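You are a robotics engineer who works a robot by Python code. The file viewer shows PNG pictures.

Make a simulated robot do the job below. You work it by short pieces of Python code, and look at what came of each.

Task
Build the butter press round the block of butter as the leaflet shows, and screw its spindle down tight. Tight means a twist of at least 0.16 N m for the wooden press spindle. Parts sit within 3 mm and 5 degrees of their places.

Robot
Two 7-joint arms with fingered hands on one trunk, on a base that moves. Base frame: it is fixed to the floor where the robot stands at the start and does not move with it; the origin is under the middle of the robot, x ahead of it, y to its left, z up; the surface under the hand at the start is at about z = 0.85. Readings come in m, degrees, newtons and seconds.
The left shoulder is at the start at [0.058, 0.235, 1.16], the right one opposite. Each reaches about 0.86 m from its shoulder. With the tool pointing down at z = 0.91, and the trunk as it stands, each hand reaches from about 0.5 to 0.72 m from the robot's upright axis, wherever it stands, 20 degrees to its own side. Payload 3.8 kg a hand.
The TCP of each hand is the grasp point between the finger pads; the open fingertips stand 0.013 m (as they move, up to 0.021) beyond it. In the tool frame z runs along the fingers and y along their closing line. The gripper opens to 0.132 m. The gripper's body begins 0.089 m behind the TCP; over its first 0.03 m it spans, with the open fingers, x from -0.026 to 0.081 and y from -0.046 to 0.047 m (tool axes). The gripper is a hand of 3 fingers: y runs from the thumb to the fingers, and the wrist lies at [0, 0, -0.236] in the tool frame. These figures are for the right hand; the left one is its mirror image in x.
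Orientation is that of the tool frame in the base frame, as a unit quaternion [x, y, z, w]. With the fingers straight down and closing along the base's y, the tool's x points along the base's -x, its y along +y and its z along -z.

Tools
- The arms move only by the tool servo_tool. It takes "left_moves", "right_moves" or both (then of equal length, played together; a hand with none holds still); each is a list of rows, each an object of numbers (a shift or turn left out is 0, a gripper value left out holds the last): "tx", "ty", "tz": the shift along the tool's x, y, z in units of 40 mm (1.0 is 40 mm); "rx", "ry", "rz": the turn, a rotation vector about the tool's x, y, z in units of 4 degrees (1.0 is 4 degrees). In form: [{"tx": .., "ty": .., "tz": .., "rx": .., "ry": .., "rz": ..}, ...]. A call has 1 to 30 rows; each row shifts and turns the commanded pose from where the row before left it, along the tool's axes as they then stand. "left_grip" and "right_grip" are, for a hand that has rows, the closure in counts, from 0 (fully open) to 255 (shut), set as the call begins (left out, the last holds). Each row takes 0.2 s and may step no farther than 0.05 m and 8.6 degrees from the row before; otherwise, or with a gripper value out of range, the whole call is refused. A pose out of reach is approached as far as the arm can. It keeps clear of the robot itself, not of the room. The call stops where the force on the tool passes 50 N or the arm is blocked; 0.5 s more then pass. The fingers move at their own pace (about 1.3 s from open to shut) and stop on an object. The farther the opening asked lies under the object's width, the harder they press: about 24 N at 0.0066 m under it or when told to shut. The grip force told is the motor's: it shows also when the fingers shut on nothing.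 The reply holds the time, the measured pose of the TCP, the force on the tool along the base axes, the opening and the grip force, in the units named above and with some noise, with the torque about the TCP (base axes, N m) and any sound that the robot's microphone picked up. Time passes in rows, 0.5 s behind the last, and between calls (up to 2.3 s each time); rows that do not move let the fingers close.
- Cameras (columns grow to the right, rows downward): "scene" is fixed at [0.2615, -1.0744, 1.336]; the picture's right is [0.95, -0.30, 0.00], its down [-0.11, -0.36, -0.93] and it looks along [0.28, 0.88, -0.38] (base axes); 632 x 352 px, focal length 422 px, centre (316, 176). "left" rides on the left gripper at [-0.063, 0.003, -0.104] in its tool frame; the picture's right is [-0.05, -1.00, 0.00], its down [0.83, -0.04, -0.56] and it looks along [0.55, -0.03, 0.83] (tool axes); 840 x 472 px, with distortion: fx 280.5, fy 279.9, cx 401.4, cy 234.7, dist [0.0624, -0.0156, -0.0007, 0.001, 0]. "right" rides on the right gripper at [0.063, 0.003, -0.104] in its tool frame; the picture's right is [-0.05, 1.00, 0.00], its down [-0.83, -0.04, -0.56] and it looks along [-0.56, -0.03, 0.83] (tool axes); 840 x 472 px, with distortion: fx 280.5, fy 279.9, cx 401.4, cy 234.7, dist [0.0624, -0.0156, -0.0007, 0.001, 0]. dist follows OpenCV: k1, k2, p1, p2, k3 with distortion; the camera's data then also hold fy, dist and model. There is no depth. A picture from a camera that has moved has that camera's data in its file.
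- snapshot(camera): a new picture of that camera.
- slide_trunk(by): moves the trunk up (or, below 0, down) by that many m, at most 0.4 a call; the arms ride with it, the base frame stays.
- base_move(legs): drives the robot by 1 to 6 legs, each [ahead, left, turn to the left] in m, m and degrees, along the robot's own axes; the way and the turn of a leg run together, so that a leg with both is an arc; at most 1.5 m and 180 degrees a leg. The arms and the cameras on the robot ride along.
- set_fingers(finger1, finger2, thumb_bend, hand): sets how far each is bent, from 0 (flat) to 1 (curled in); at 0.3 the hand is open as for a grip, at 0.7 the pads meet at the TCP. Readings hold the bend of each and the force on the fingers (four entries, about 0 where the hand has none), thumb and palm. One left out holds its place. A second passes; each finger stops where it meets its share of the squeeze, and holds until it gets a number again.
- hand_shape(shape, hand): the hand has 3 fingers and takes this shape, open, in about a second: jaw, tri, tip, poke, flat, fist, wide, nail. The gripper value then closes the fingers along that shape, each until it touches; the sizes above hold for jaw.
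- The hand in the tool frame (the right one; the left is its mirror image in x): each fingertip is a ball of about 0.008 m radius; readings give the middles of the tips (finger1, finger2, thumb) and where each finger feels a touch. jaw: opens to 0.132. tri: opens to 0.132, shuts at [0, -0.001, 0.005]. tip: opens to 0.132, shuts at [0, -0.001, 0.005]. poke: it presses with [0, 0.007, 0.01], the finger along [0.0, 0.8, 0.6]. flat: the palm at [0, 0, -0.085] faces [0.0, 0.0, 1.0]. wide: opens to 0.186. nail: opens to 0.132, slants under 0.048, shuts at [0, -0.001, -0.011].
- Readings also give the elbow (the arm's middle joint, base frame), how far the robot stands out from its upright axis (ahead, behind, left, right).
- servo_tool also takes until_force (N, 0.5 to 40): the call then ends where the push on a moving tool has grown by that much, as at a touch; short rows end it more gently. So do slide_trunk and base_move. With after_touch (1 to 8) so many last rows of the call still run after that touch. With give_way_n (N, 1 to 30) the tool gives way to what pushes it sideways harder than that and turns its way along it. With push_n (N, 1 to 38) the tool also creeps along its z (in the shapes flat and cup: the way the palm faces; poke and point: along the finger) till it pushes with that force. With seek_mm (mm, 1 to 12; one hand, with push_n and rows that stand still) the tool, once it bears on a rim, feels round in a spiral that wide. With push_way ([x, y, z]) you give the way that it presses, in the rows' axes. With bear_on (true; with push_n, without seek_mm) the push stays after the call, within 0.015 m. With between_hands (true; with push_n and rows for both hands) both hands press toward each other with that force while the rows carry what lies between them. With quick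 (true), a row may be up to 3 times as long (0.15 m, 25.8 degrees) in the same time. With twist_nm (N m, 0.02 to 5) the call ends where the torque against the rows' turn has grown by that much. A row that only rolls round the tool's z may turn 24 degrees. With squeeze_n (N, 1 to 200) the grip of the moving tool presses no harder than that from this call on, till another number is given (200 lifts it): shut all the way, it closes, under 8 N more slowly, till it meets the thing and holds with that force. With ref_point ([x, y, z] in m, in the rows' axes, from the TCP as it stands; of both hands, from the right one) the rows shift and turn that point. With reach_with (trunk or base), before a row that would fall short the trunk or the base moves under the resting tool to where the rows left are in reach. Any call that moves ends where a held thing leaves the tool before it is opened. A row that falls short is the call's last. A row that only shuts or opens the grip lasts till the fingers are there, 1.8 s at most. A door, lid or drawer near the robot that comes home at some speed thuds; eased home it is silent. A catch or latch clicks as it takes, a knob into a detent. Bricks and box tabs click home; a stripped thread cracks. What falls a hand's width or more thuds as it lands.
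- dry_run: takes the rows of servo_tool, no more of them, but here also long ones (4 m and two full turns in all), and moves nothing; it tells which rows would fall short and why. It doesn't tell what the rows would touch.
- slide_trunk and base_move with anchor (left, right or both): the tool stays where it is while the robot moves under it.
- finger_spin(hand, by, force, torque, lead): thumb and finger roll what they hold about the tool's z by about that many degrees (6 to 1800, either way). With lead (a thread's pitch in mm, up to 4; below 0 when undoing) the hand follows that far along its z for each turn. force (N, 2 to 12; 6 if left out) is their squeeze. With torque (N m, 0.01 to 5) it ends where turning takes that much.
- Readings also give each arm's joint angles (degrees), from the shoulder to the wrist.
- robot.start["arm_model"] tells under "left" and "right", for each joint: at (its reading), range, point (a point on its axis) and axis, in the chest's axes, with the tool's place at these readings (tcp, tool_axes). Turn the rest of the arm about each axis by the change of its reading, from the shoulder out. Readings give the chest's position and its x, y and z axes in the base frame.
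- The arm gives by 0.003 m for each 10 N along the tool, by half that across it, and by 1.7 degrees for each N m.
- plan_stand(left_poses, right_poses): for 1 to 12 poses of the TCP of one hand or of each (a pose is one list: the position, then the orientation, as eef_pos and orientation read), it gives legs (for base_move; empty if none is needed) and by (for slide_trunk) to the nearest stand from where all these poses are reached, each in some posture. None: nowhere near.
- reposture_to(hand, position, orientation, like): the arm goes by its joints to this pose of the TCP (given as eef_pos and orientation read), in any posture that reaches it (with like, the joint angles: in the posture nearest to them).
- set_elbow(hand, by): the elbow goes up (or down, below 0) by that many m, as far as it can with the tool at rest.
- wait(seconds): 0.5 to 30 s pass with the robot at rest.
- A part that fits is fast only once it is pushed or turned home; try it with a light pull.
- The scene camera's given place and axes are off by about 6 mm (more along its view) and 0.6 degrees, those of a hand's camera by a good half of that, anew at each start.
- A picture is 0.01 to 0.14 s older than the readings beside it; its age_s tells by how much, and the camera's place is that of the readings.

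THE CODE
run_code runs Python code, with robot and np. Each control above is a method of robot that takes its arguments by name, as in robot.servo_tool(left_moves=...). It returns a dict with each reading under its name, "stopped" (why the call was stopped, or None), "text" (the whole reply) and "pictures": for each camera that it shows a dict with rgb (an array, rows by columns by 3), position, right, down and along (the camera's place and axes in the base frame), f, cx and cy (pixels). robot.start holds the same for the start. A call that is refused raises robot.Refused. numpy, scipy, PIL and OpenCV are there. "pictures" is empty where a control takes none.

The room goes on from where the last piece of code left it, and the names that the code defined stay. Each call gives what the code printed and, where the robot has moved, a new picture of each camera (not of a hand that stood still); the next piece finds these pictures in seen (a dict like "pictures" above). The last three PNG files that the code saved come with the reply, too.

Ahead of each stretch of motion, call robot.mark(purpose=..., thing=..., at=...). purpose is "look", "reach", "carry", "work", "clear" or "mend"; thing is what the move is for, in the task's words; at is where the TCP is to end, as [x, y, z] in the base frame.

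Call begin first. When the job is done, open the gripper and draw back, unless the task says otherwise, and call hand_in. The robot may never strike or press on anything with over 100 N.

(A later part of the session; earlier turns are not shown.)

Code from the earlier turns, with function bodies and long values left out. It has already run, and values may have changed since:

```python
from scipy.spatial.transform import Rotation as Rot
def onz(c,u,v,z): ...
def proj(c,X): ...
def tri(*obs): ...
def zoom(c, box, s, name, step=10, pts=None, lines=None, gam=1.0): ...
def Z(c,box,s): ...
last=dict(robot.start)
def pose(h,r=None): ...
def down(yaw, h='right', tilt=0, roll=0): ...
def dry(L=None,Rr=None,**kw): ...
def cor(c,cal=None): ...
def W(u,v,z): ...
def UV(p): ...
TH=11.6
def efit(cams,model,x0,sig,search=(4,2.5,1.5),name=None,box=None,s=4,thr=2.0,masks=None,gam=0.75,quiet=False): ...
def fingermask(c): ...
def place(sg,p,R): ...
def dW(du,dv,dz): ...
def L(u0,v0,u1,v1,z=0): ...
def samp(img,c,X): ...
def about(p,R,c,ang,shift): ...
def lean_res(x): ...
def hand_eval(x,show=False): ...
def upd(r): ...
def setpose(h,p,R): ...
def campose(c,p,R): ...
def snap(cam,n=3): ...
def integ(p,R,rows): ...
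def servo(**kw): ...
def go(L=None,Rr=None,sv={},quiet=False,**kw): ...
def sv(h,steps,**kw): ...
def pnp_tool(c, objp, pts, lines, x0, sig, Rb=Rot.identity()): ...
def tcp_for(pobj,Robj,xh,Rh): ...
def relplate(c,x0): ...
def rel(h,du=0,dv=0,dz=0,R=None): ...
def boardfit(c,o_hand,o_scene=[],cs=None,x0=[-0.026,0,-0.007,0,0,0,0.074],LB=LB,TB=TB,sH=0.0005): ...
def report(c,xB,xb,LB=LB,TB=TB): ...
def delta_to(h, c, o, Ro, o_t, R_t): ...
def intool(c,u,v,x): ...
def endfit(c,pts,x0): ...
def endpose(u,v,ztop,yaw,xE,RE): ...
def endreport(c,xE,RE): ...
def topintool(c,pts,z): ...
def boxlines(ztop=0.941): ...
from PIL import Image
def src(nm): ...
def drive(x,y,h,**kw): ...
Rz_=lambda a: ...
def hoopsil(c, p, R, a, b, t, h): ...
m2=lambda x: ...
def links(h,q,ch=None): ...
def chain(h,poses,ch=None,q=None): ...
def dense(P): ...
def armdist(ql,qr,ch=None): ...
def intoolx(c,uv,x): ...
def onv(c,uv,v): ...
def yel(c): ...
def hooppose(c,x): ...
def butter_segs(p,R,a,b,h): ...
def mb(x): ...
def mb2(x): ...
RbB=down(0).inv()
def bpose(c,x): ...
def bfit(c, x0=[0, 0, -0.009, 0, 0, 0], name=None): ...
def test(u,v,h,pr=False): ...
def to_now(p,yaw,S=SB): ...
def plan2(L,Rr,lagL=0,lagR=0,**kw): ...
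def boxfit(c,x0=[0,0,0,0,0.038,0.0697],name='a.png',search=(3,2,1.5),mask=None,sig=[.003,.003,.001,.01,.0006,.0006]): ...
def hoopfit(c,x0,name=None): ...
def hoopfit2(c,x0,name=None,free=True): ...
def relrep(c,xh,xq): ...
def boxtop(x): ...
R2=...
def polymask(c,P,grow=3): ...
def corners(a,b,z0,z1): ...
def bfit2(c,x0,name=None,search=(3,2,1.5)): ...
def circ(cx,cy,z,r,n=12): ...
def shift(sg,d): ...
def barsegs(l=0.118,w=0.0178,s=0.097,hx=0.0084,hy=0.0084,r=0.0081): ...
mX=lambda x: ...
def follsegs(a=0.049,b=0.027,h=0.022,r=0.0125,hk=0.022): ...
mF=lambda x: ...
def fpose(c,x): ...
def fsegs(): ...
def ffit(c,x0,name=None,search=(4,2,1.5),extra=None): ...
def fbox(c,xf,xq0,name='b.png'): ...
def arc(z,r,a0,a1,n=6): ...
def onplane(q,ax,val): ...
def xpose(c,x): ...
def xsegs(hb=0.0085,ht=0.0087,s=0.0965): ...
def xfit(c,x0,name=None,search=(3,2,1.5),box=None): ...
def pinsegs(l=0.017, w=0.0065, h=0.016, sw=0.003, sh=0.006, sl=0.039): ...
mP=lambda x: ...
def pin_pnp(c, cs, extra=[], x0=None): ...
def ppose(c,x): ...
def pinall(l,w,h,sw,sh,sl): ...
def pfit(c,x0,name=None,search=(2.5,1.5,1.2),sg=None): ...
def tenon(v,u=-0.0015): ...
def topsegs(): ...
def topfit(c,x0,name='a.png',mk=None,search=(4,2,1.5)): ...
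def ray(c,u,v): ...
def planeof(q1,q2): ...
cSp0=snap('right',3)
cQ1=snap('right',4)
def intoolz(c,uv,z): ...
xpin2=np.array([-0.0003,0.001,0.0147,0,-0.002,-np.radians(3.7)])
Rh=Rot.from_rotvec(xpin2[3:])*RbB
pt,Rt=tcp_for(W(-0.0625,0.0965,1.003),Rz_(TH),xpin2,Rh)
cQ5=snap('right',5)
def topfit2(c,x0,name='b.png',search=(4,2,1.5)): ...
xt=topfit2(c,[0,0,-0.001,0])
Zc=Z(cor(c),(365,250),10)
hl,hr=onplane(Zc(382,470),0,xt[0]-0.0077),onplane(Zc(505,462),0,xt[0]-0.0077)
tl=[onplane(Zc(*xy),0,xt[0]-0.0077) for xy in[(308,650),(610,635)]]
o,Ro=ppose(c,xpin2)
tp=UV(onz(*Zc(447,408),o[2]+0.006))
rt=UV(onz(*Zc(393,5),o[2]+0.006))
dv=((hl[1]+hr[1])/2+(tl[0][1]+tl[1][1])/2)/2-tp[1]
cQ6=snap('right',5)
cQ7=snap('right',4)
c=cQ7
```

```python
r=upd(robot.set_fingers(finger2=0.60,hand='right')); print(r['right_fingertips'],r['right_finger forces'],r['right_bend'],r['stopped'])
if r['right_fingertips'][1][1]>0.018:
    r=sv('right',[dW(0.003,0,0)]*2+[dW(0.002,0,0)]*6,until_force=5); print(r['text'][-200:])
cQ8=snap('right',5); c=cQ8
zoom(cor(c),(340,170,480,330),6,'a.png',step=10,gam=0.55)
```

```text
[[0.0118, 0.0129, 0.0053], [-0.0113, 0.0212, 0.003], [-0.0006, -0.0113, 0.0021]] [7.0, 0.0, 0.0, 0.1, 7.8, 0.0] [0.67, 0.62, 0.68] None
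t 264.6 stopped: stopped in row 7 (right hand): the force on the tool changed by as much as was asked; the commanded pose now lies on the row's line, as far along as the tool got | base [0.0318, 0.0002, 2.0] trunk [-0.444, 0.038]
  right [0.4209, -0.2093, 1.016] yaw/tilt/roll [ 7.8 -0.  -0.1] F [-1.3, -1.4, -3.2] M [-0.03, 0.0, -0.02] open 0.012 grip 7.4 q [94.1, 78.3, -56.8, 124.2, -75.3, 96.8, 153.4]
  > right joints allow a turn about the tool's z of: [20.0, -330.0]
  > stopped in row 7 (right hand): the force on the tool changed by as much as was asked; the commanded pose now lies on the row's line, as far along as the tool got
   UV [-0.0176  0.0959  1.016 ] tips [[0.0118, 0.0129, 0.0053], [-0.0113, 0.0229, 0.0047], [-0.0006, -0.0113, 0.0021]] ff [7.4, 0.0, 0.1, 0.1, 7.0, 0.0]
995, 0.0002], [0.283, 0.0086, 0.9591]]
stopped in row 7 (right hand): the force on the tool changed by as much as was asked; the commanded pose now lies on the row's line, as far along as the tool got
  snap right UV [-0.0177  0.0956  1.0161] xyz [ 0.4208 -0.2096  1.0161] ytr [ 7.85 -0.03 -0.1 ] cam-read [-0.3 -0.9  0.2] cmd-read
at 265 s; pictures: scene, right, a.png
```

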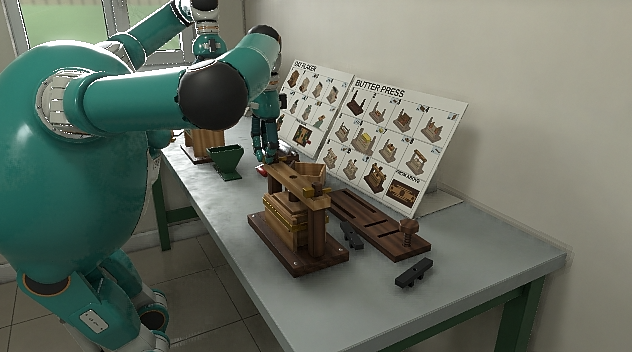

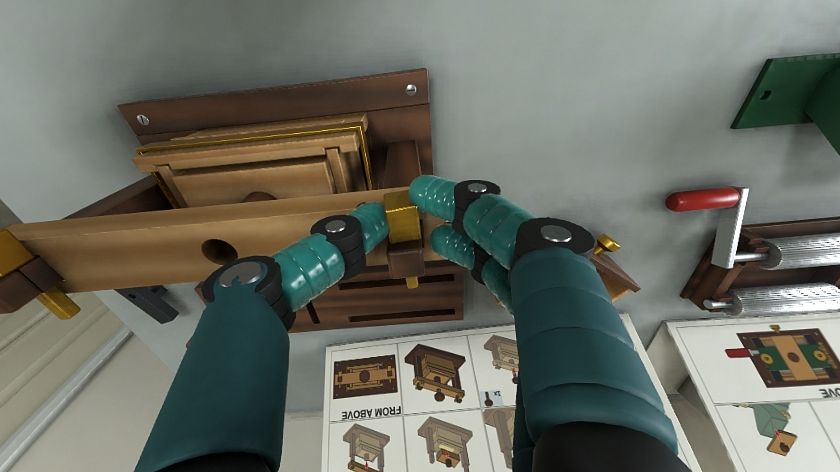

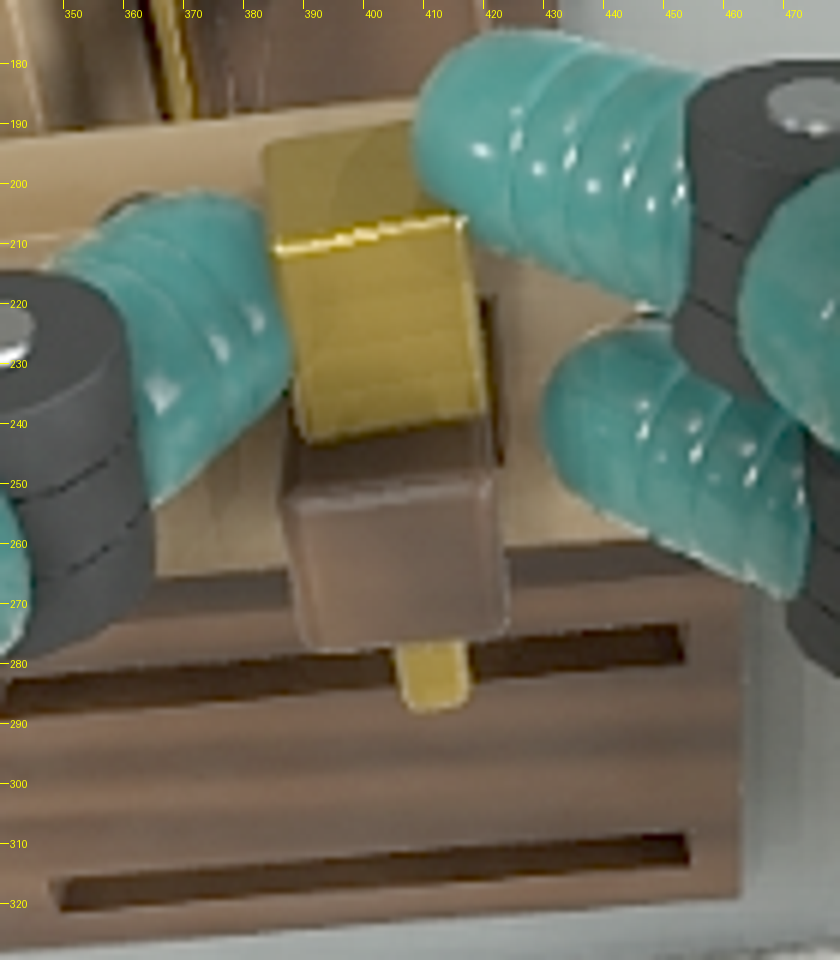

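```python
zoom(cor(cSp0),(120,40,220,120),11,'a.png',step=10,gam=0.6)
zoom(cor(cQ1),(700,170,840,280),8,'b.png',step=10,gam=0.6)
zoom(cor(R2),(385,0,470,70),11,'c.png',step=10,gam=0.6)
```

```text
Traceback (most recent call last):
  File "code195", line 3, in <module>
    zoom(cor(R2),(385,0,470,70),11,'c.png',step=10,gam=0.6)
         ~~~^^^^
  File "code12", line 4, in cor
    if c.get('corrected'): c=c['raw']
       ^^^^^
AttributeError: 'scipy.spatial.transform._rotation.Rotation' object has no attribute 'get'
at 265 s; pictures: a.png, b.png
```

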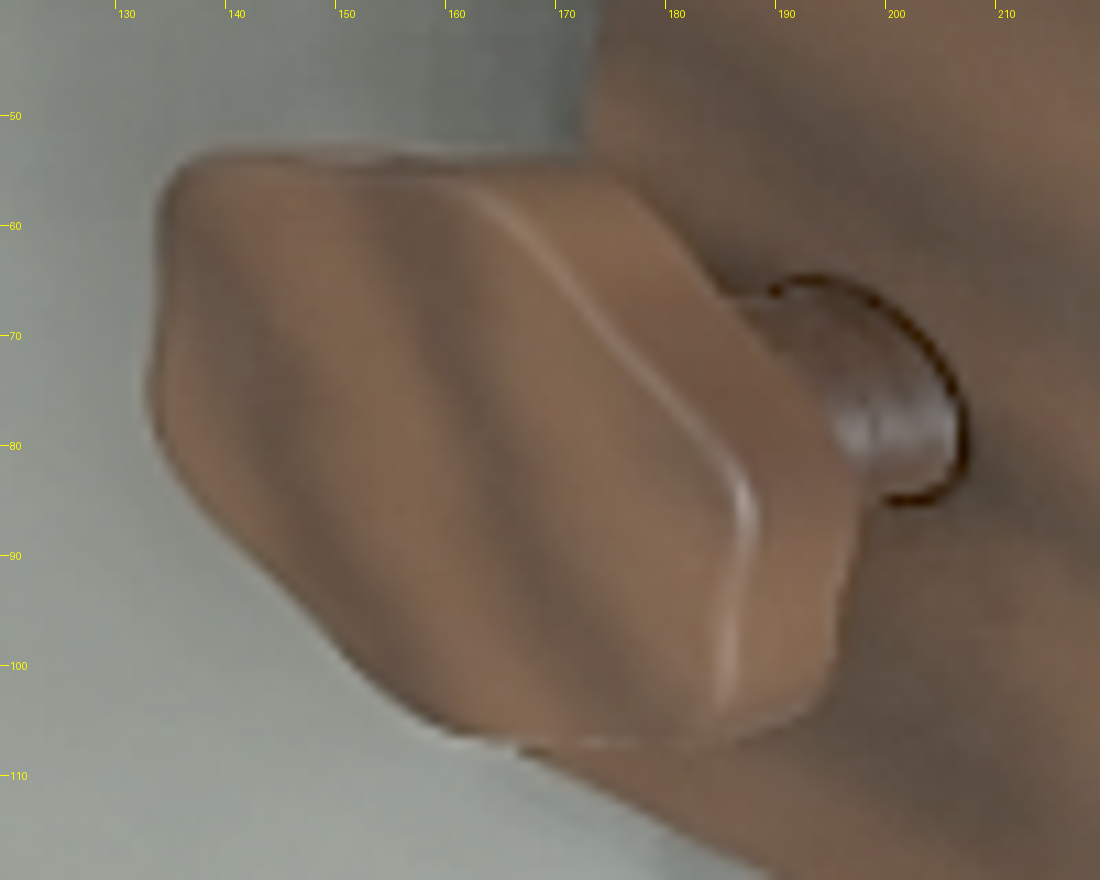

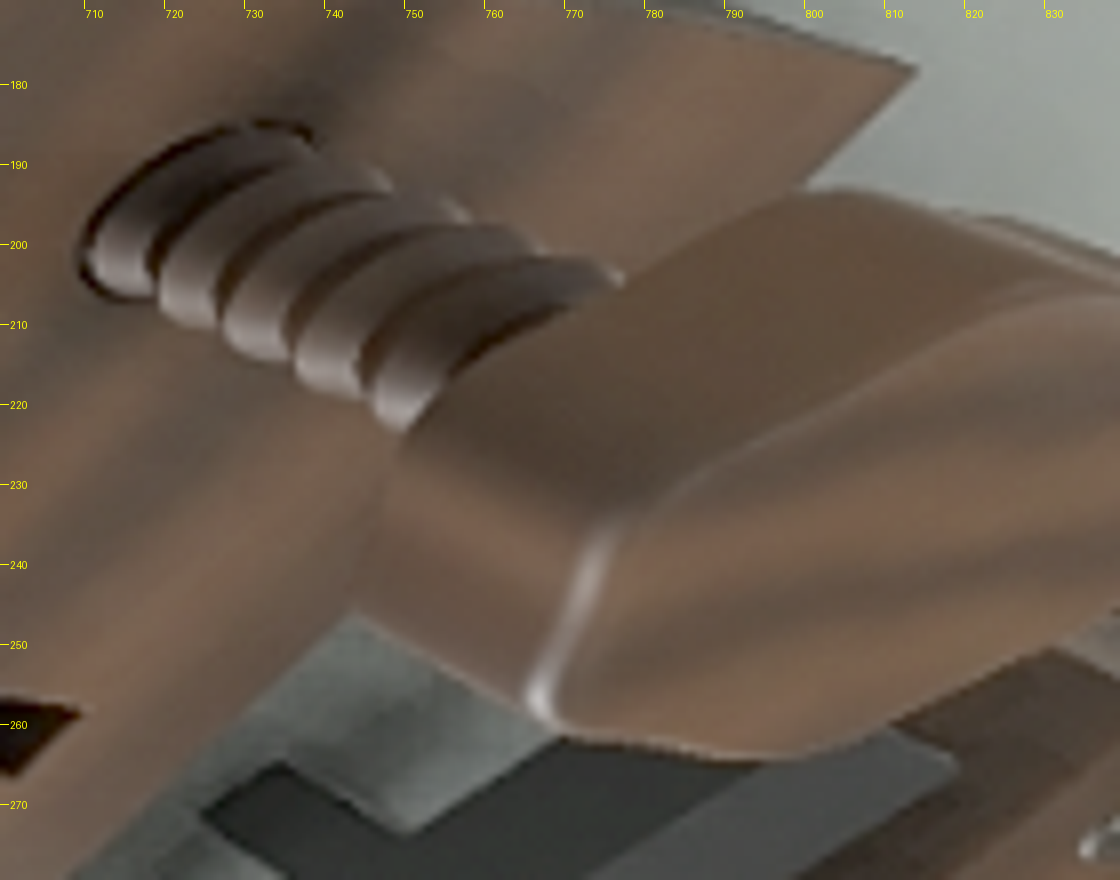

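```python
Za=Z(cor(cSp0),(120,40),11); Zb=Z(cor(cQ1),(700,170),8)
cs_=[(175,170),(485,195),(750,480),(725,725),(440,730),(148,410)]
for z in(0.915,0.917,0.919):
    P=np.array([onz(*Za(*xy),z) for xy in cs_]); m=P.mean(0); d=P-m
    print(z,UV(m),np.round(np.linalg.norm(d,axis=1),4),np.round(np.degrees(np.arctan2(d[:,1],d[:,0])),1))
for a,b in[((750,480),(612,530)),((725,725),(985,315)),((485,195),(535,712))]:
    X,e=tri(Za(*a),Zb(*b)); print(UV(X),e)
print('knob bottom',tri(Za(862,470),Zb(392,460)))
print('hole',[UV(onz(*Zb(*xy),0.865)) for xy in[(80,270),(290,122)]],[UV(onz(*Za(*xy),0.865)) for xy in[(800,280),(965,440),(900,505)]])
ax=UV(m)
for xy in[(110,300),(190,330),(265,362),(335,400),(400,432)]: 
    a,d=ray(*Zb(*xy)); 
    # nearest point of the ray to the spindle's axis
    t=((m[:2]-a[:2])@d[:2])/(d[:2]@d[:2]); X=a+t*d; print(round(X[2],4),round(np.linalg.norm(X[:2]-m[:2]),4))
```

```text
0.915 [ 0.1837 -0.1495  0.915 ] [0.0207 0.0195 0.0207 0.021  0.0214 0.0209] [-106.  -168.4  130.6   75.2   13.2  -54.6]
0.917 [ 0.1827 -0.1484  0.917 ] [0.0205 0.0194 0.0205 0.0208 0.0212 0.0208] [-106.  -168.4  130.6   75.2   13.2  -54.6]
0.919 [ 0.1817 -0.1473  0.919 ] [0.0204 0.0192 0.0204 0.0207 0.0211 0.0206] [-106.  -168.4  130.6   75.2   13.2  -54.6]
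[ 0.18   -0.1391  0.9006] [array([-0.7, -0.6]), array([-1.3,  0.5])]
[ 0.1942 -0.1497  0.9082] [array([-20.2, -13.3]), array([-39.1,  15.8])]
[ 0.171  -0.1378  0.9093] [array([20.2, 17.2]), array([ 35.6, -10.1])]
knob bottom (array([ 0.6619, -0.398 ,  0.8871]), [array([0.3, 0.3]), array([ 0.6, -0.2])])
hole [array([ 0.1904, -0.1418,  0.865 ]), array([ 0.1843, -0.1572,  0.865 ])] [array([ 0.1773, -0.1547,  0.865 ]), array([ 0.1826, -0.1409,  0.865 ]), array([ 0.1911, -0.1449,  0.865 ])]
0.8635 0.0084
0.8703 0.0077
0.8766 0.0074
0.8827 0.0076
0.8879 0.0075
at 265 s; pictures: none, as the robot has not moved
```

```python
robot.mark(purpose='clear',thing='second brass pin',at=[float(x) for x in pose('right')[0]+[0,0,0.06]])
r=sv('right',[dW(0,0,0)]*2,grip=150)
pS=W(0.1840,-0.149,0.955); RS=down(133)
if r['right_opening']>0.03:
    Rw=[(W(-0.017,0.095,1.06),down(10)),(W(0.03,0.035,1.085),down(40)),(W(0.15,-0.11,1.05),down(105)),(pS+[0,0,0.025],down(129)),(pS,RS)]
    dry(Rr=Rw,blend=1,vmax=0.036,wmax=8)
    robot.mark(purpose='reach',thing='press spindle',at=[float(x) for x in W(0.184,-0.149,0.911)])
    r=go(Rr=Rw,blend=1,vmax=0.036,wmax=8)
    cS1=snap('right',4); c=cS1
    zoom(cor(c),(330,110,470,260),6.5,'a.png',step=10,gam=0.6)
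    cl=snap('left',4); zoom(cor(cl),(380,300,520,410),8,'b.png',step=10,gam=0.6)
```

```text
t 266.2 stopped: None | base [0.0317, 0.0002, 2.0] trunk [-0.444, 0.038]
  right [0.4222, -0.21, 1.0158] yaw/tilt/roll [ 7.8  0.1 -0.1] F [0.2, -0.4, 0.0] M [0.02, 0.02, 0.02] open 0.0544 grip 0.1 q [94.2, 78.3, -56.7, 124.1, -75.2, 96.9, 153.3]
  > right joints allow a turn about the tool's z of: [20.0, -330.0]
   UV [-0.0173  0.0954  1.016 ] tips [[0.0123, 0.0357, 0.0048], [-0.0118, 0.0365, 0.005], [0.0, -0.0364, 0.0041]] ff [0.0, 0.0, 0.1, 0.0, 0.1, 0.0]
rows {'right_moves': 18} every row is in reach
right fingertips at the last pose, as now bent (base frame): [[0.65, -0.442, 0.949], [0.633, -0.426, 0.949], [0.694, -0.385, 0.95]]
right my ik [  90.4   56.3  -50.6   40.3 -103.8   98.8  -39.3] 0.0
t 270.2 stopped: None | base [0.0317, 0.0002, 2.0] trunk [-0.444, 0.038]
  right [0.6691, -0.4088, 0.9537] yaw/tilt/roll [133.    0.3   0.2] F [0.2, -0.2, 0.5] M [0.01, -0.02, 0.0] open 0.0543 grip 0.1 q [94.6, 57.8, -65.1, 39.2, -92.3, 94.5, -39.2]
  > right joints allow a turn about the tool's z of: [210.0, -130.0]
  snap right UV [ 0.1848 -0.1493  0.9539] xyz [ 0.6684 -0.4088  0.9539] ytr [133.02   0.3    0.27] cam-read [-1.3 -0.1 -0.8] cmd-read [-1.   0.1  0.9]
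  snap left UV [-0.0285  0.4192  1.101 ] xyz [0.3452 0.1052 1.101 ] ytr [-81.84  12.01   0.14] cam-read [ 0.8 -1.3 -0.5] cmd-read
at 270 s; pictures: scene, right, a.png, b.png
```

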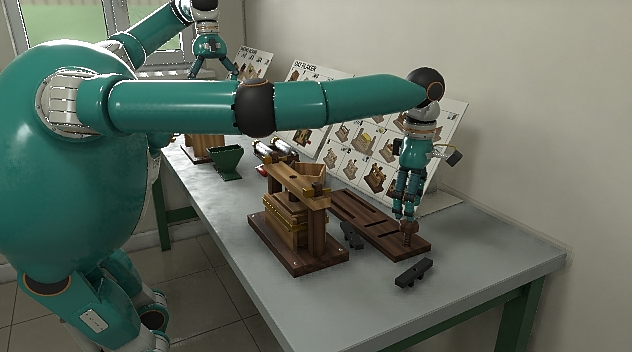

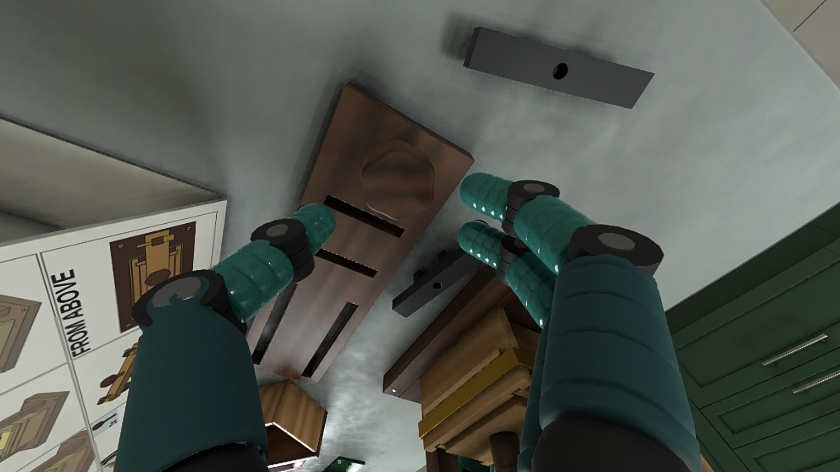

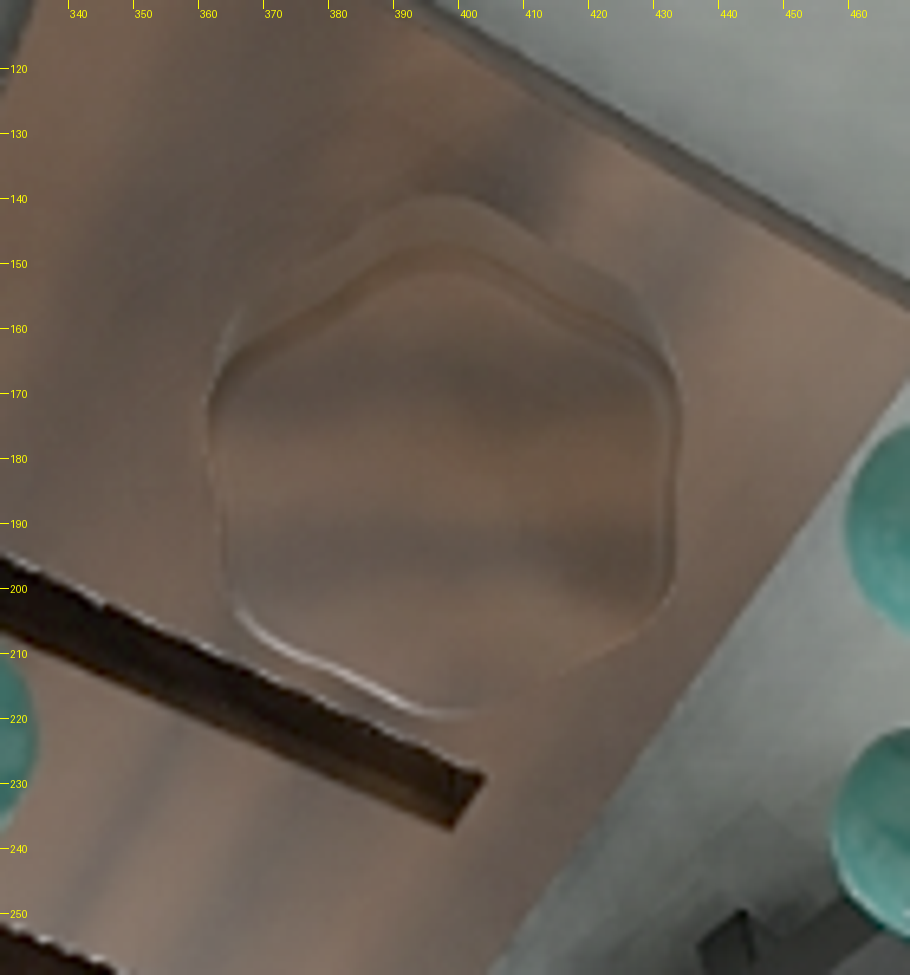

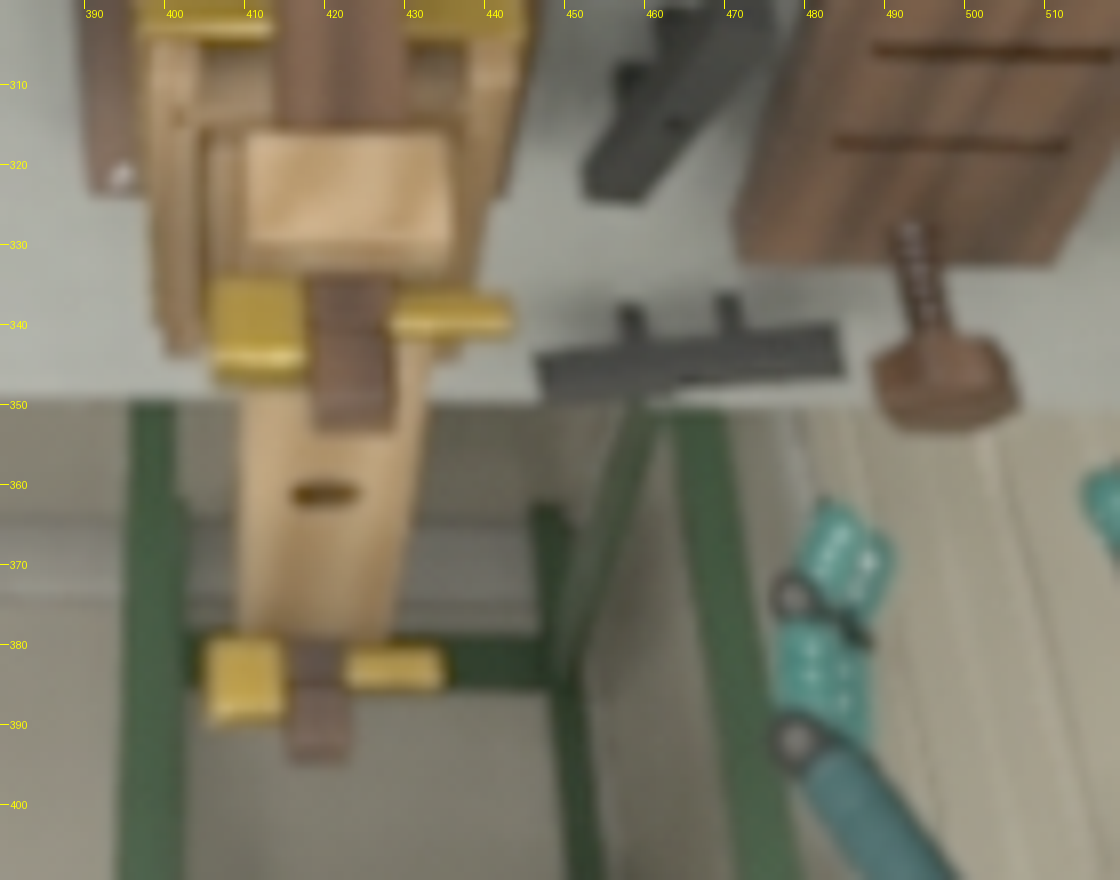

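```python
cS2=snap('right',3)
zoom(cor(cS2),(300,90,500,290),4,'s2.png',20)
```

```text
  snap right UV [ 0.1848 -0.1493  0.9539] xyz [ 0.6684 -0.4088  0.9539] ytr [133.02   0.3    0.27] cam-read [-1.3 -0.1 -0.8] cmd-read [-1.   0.1  0.9]
at 270 s; pictures: s2.png
```

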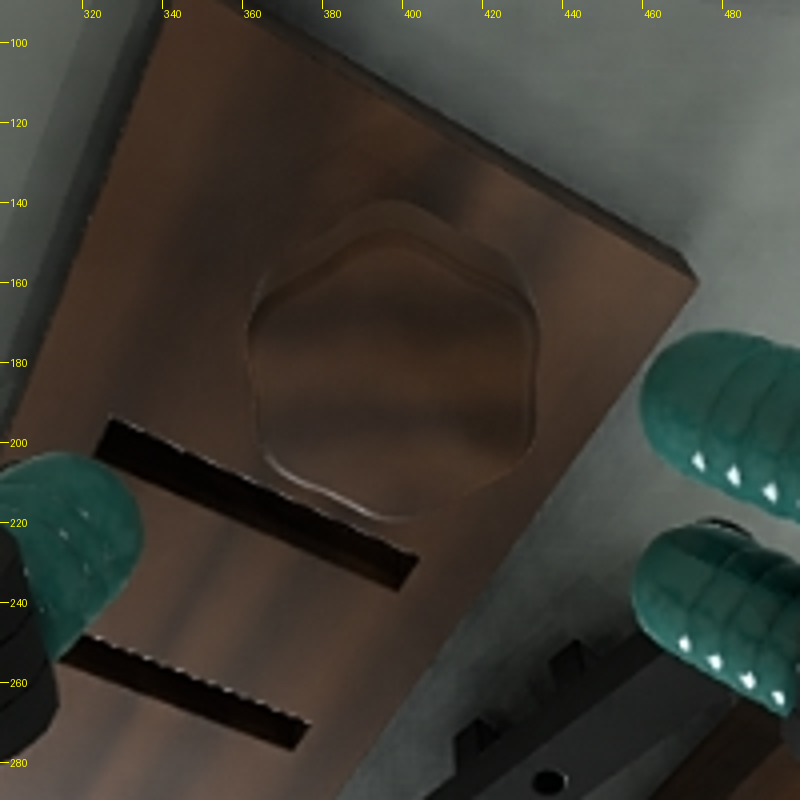

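```python
zoom(cor(cS2),(350,130,450,230),9,'s2.png',10,gam=0.6)
c=cS2
zz=Z(cor(c),(300,90),4)
ol=[(397,230),(440,247),(480,280),(525,305),(537,340),(535,400),(533,450),(510,480),(460,497),(410,518),(375,518),(330,497),(280,470),(257,430),(255,390),(250,340),(265,305),(310,277),(355,247)]
for z in (0.913,0.915,0.917):
    P=topintool(c,[zz(*p) for p in ol],z)
    A=np.c_[2*P[:,0],2*P[:,1],np.ones(len(P))]; s=np.linalg.lstsq(A,(P[:,:2]**2).sum(1),rcond=None)[0]
    print(z,np.round(s[:2]*1000,2),np.sqrt(s[2]+s[0]**2+s[1]**2)*1000, np.round(P.min(0)*1000,1),np.round(P.max(0)*1000,1))
print(last['right_fingertips'])
cl=snap('left',3); cs=snap('scene',3)
Image.fromarray(np.asarray(cl['rgb'])).save('l.png'); Image.fromarray(np.asarray(cs['rgb'])).resize((1264,704),Image.BICUBIC).save('sc.png')
```

```text
0.913 [-1.82  0.73] 20.24548349485639 [-22.2 -19.1  40.8] [19.8 19.8 41.1]
0.915 [-0.93  0.8 ] 19.960754089428082 [-21.  -18.7  38.8] [20.4 19.6 39.1]
0.917 [-0.04  0.86] 19.676024683999756 [-19.8 -18.4  36.8] [21.  19.4 37. ]
[[0.0123, 0.0357, 0.0048], [-0.0122, 0.0351, 0.0051], [0.0, -0.0364, 0.0041]]
  snap left UV [-0.0285  0.4192  1.101 ] xyz [0.3452 0.1052 1.101 ] ytr [-81.84  12.01   0.14] cam-read [ 0.8 -1.3 -0.5] cmd-read
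at 270 s; pictures: s2.png, l.png, sc.png
```

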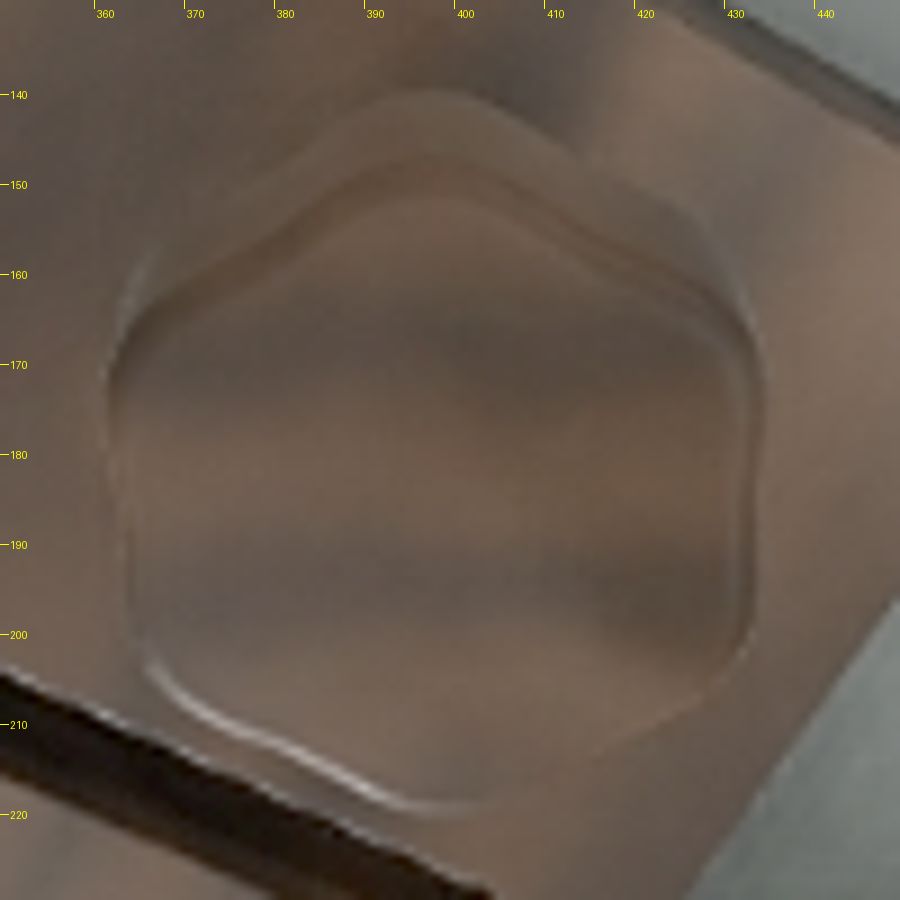

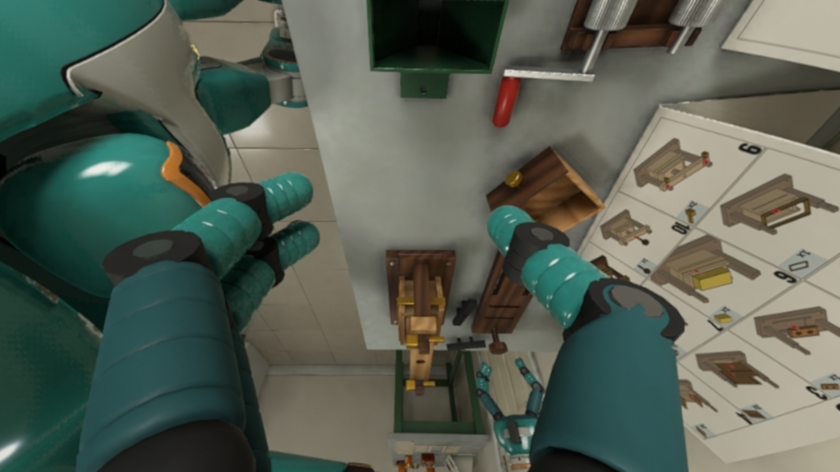

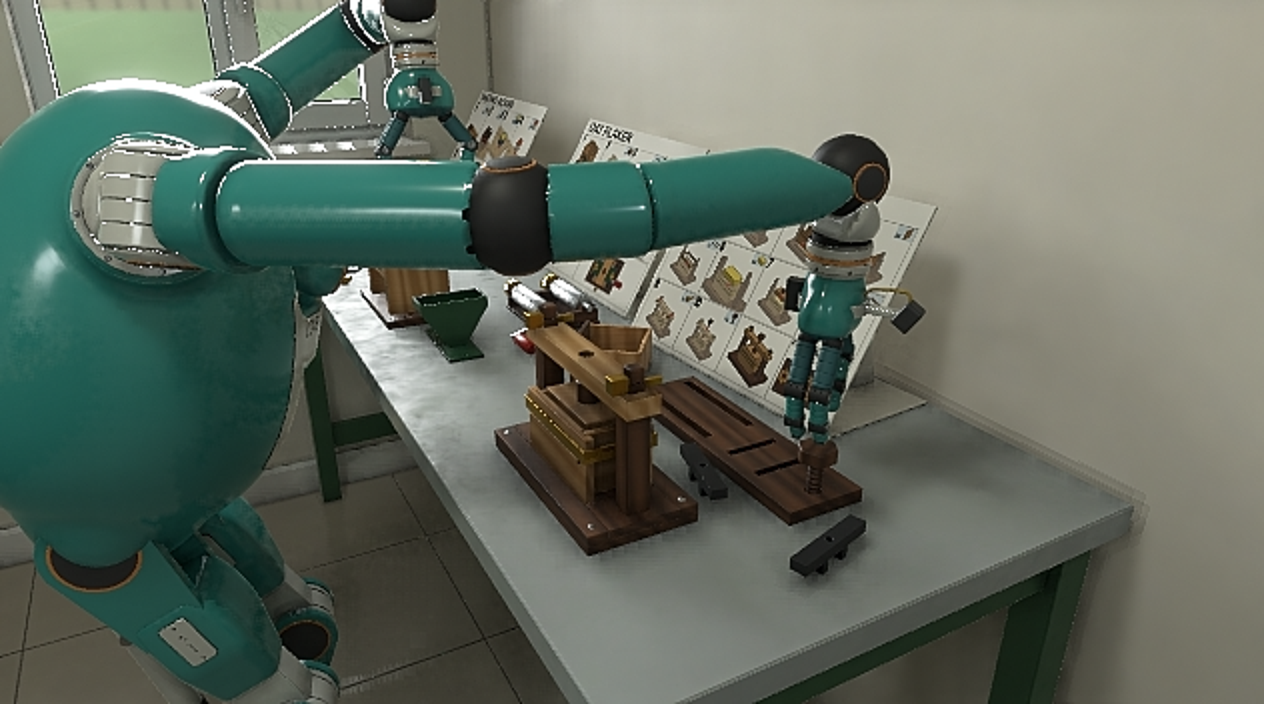

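```python
p,R=pose('right')
d=R.apply([-0.0012,0.0012,0]); tgt=np.array([p[0]+d[0],p[1]+d[1],0.9108])
robot.mark(purpose='reach',thing='press spindle',at=list(map(float,tgt)))
r=go(Rr=[(tgt,down(133))],vmax=0.012)
cS3=snap('right',3)
p,R=cS3['tcp']
zoom(cor(cS3),(300,140,500,340),4,'s3.png',20,gam=0.7)
cl=snap('left',3); cs=snap('scene',3)
q=proj(cor(cl),np.array([tgt]))[0].astype(int); zoom(cor(cl),(q[0]-40,q[1]-40,q[0]+40,q[1]+40),10,'l.png',10,gam=0.7)
q=proj(cor(cs),np.array([tgt]))[0].astype(int); zoom(cor(cs),(q[0]-40,q[1]-40,q[0]+40,q[1]+40),10,'sc.png',10,gam=0.7)
```

```text
t 271.6 stopped: None | base [0.0317, 0.0002, 2.0] trunk [-0.444, 0.038]
  right [0.6667, -0.4091, 0.9117] yaw/tilt/roll [132.8   0.3   0.2] F [0.5, -0.5, -1.1] M [-0.01, -0.02, -0.02] open 0.0543 grip 0.1 q [90.1, 57.7, -65.1, 41.3, -92.1, 90.2, -38.1]
  > right joints allow a turn about the tool's z of: [210.0, -130.0]
  snap right UV [ 0.1829 -0.1491  0.9113] xyz [ 0.6665 -0.409   0.9113] ytr [132.83   0.26   0.25] cam-read [-0.4  0.1 -0.5] cmd-read [-0.2  0.3 -0.6]
  snap left UV [-0.0285  0.4193  1.1009] xyz [0.3452 0.1053 1.1009] ytr [-81.83  12.02   0.13] cam-read [ 0.8 -1.3 -0.5] cmd-read
at 272 s; pictures: scene, right, s3.png, l.png, sc.png
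```

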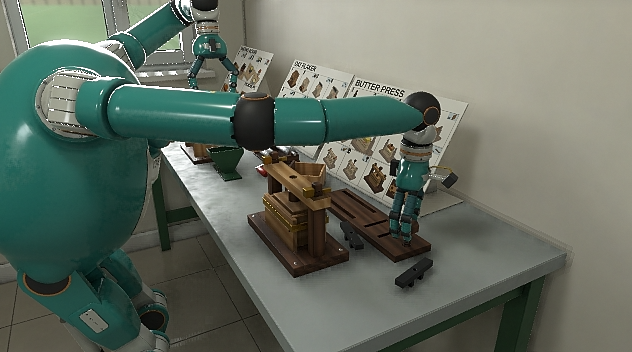

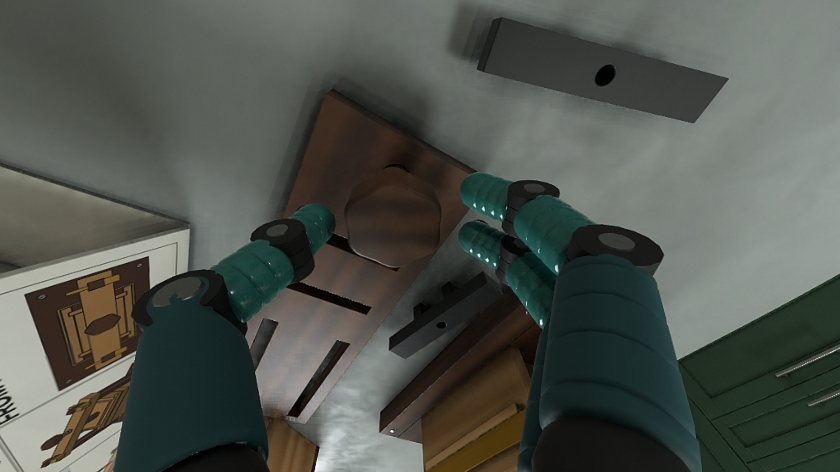

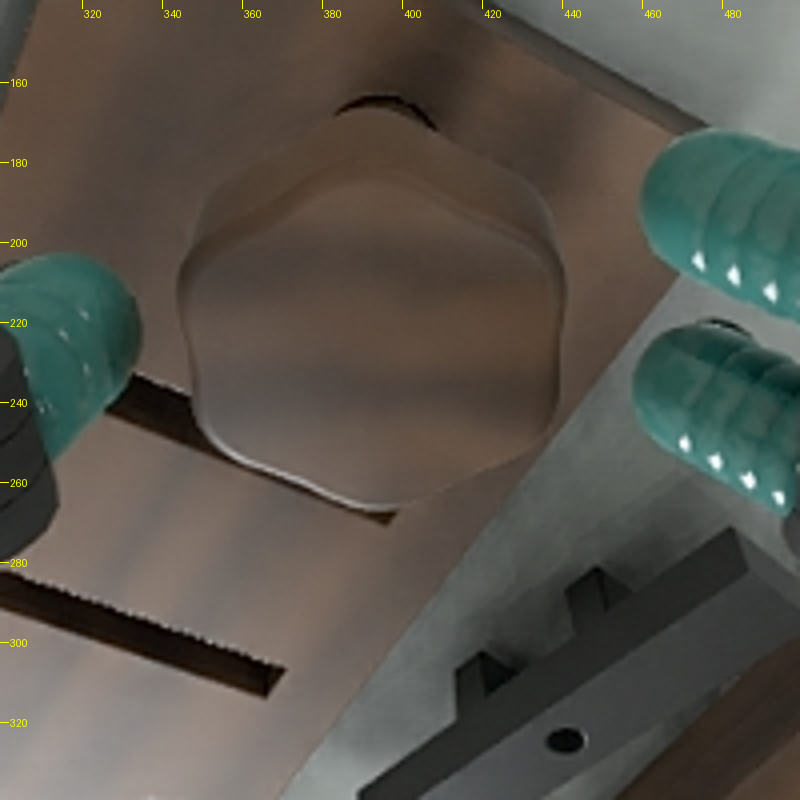

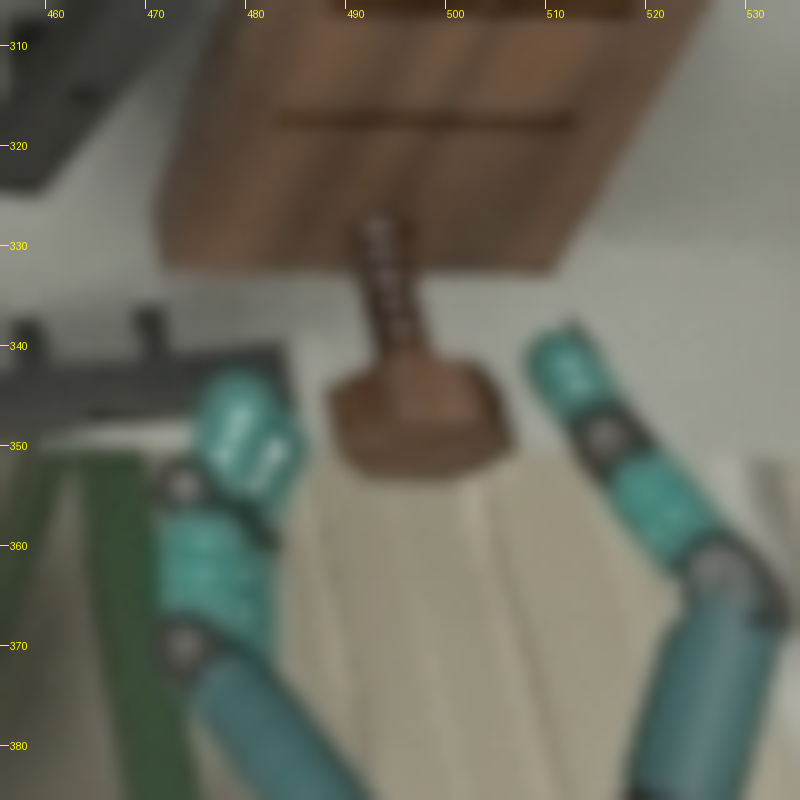

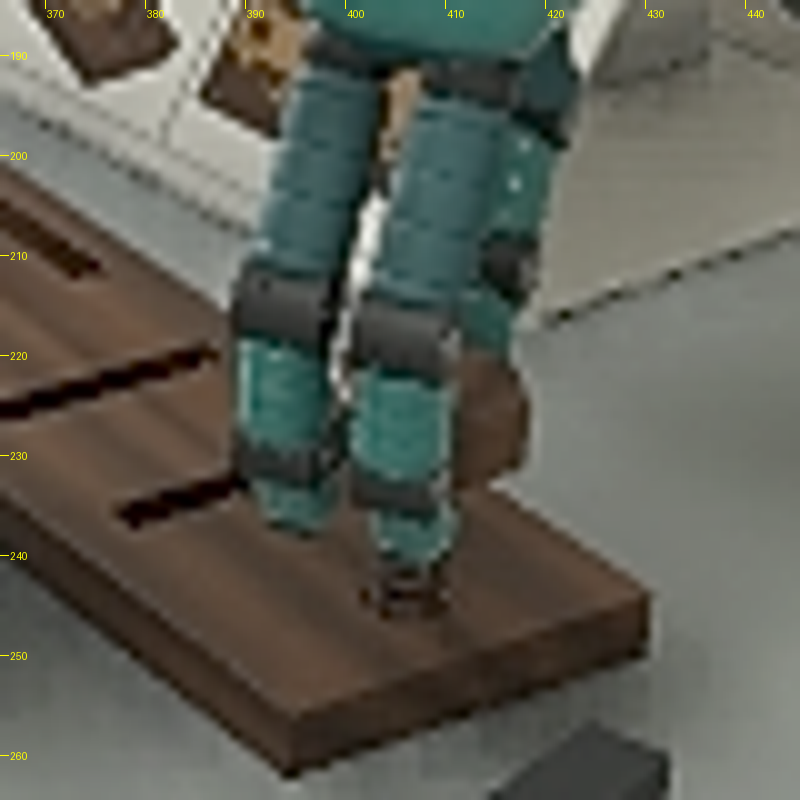

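```python
c=cS3
zz3=Z(cor(c),(300,140),4)
ol3=[(372,166),(420,178),(480,212),(535,230),(565,285),(560,350),(558,410),(540,450),(480,475),(420,502),(372,512),(310,492),(240,465),(200,430),(190,360),(178,300),(195,245),(250,218),(320,180)]
for z in (0.911,0.913,0.915,0.917):
    P=topintool(c,[zz3(*p) for p in ol3],z)
    A=np.c_[2*P[:,0],2*P[:,1],np.ones(len(P))]; s=np.linalg.lstsq(A,(P[:,:2]**2).sum(1),rcond=None)[0]
    p,R=c['tcp']; w=p+R.apply([s[0],s[1],P[0,2]])
    P2=topintool(cS2,[zz(*p) for p in ol],z); A=np.c_[2*P2[:,0],2*P2[:,1],np.ones(len(P2))]; s2=np.linalg.lstsq(A,(P2[:,:2]**2).sum(1),rcond=None)[0]
    p,R=cS2['tcp']; w2=p+R.apply([s2[0],s2[1],P2[0,2]])
    print(z,np.round(s[:2]*1000,2),round(np.sqrt(s[2]+s[0]**2+s[1]**2)*1000,2),round(np.sqrt(s2[2]+s2[0]**2+s2[1]**2)*1000,2),UV(w),UV(w2))
p,R=c['tcp']
tips=np.array(last['right_fingertips'])
zoom(cor(c),(300,140,500,340),4,'s3.png',20,gam=0.7,pts=[p+R.apply(t) for t in tips]+[p+R.apply([0,0,-0.004])])
```

```text
0.911 [-2.97 -1.41] 21.21 20.53 [ 0.1825 -0.1458  0.9111] [ 0.1825 -0.1472  0.9111]
0.913 [-1.7  -1.28] 20.79 20.25 [ 0.1831 -0.147   0.9131] [ 0.1829 -0.148   0.9131]
0.915 [-0.43 -1.15] 20.38 19.96 [ 0.1837 -0.1481  0.9151] [ 0.1834 -0.1488  0.9151]
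0.917 [ 0.83 -1.02] 19.96 19.68 [ 0.1842 -0.1493  0.9171] [ 0.1838 -0.1496  0.9171]
at 272 s; pictures: s3.png
```

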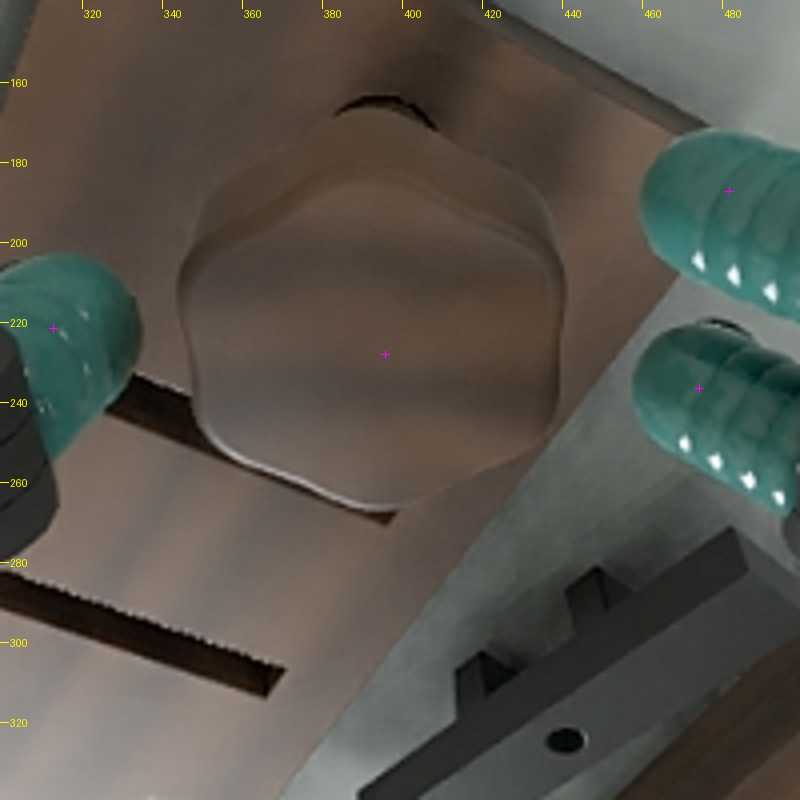

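```python
r=sv('right',[[0,0,0]]*3,grip=197,squeeze_n=14)
cS4=snap('right',3)
p,R=cS4['tcp']; tips=np.array(last['right_fingertips'])
zoom(cor(cS4),(300,140,500,340),4,'s4.png',20,gam=0.7,pts=[p+R.apply(t) for t in tips]+[p+R.apply([0,0,-0.006])])
cl=snap('left',3)
q=proj(cor(cl),np.array([tgt]))[0].astype(int); zoom(cor(cl),(q[0]-40,q[1]-40,q[0]+40,q[1]+40),10,'l.png',10,gam=0.7)
print(r['text'])
```

```text
t 273.0 stopped: None | base [0.0317, 0.0002, 2.0] trunk [-0.444, 0.038]
  right [0.6666, -0.4094, 0.9118] yaw/tilt/roll [132.8   0.3   0.2] F [0.2, 0.3, 0.0] M [0.03, -0.03, 0.0] open 0.0349 grip 13.8 q [90.1, 57.7, -65.1, 41.4, -92.1, 90.2, -38.1]
  > right joints allow a turn about the tool's z of: [210.0, -130.0]
   UV [ 0.1829 -0.1491  0.9113] tips [[0.0122, 0.0248, 0.0054], [-0.0119, 0.0234, 0.0036], [-0.0007, -0.0248, 0.003]] ff [7.2, 4.3, 0.1, 0.1, 11.5, 0.1]
  snap right UV [ 0.1828 -0.1493  0.9115] xyz [ 0.6665 -0.4092  0.9115] ytr [132.82   0.26   0.25] cam-read [-0.4  0.1 -0.5] cmd-read [-0.1  0.4 -0.5]
  snap left UV [-0.0285  0.4193  1.1009] xyz [0.3452 0.1053 1.1009] ytr [-81.83  12.01   0.13] cam-read [ 0.8 -1.3 -0.5] cmd-read 
time_s: 273.0
left_eef_pos: [0.3449, 0.1057, 1.1011]
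left_orientation: [0.751, -0.651, 0.08, 0.068]
left_ft_force: [-0.1, 0.2, 0.0]
left_mean force: [0.03, -0.1, 0.16]
left_moment: [-0.02, 0.0, -0.02]
left_opening: 0.0751
left_grasp_force: 0.1
left_shape: jaw
left_bend: [0.47, 0.48, 0.48]
left_finger forces: [0.0, 0.0, 0.0, 0.1, 0.1, 0.0]
left_fingertips: [[-0.0114, 0.0455, 0.005], [0.0121, 0.0448, 0.0054], [-0.0001, -0.047, 0.0057]]
left_joint angles: [120.7, 72.7, -67.1, 129.6, -58.9, 81.9, 93.0]
left_elbow: [0.2867, 0.4456, 1.2964]
right_eef_pos: [0.6666, -0.4094, 0.9118]
right_orientation: [0.916, -0.4, -0.003, 0.001]
right_ft_force: [0.2, 0.3, 0.0]
right_mean force: [-0.14, 0.1, 0.12]
right_moment: [0.03, -0.03, 0.0]
right_opening: 0.0349
right_grasp_force: 13.8
right_shape: tip
right_bend: [0.6, 0.61, 0.6]
right_finger forces: [7.2, 4.3, 0.1, 0.1, 11.5, 0.1]
right_fingertips: [[0.0122, 0.0248, 0.0054], [-0.0119, 0.0234, 0.0036], [-0.0007, -0.0248, 0.003]]
right_touch: [[0.0094, 0.0197, 0.0051], [-0.0083, 0.0188, 0.0042], [-0.0003, -0.0183, 0.0037]]
right_joint angles: [90.1, 57.7, -65.1, 41.4, -92.1, 90.2, -38.1]
right_elbow: [0.3684, -0.4042, 1.1492]
right joints allow a turn about the tool's z of: [210.0, -130.0]
trunk travel left (down, up): [-0.444, 0.038]
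robot x, y, heading: [0.0317, 0.0002, 2.0]
stands out: [0.688, 0.28, 0.502, 0.503]
chest position: [0.0393, -0.0011, 1.1494]
chest axes: [[0.9596, 0.0298, -0.2797], [-0.031, 0.9995, 0.0], [0.2796, 0.0087, 0.9601]]
at 273 s; pictures: scene, right, s4.png, l.png
```

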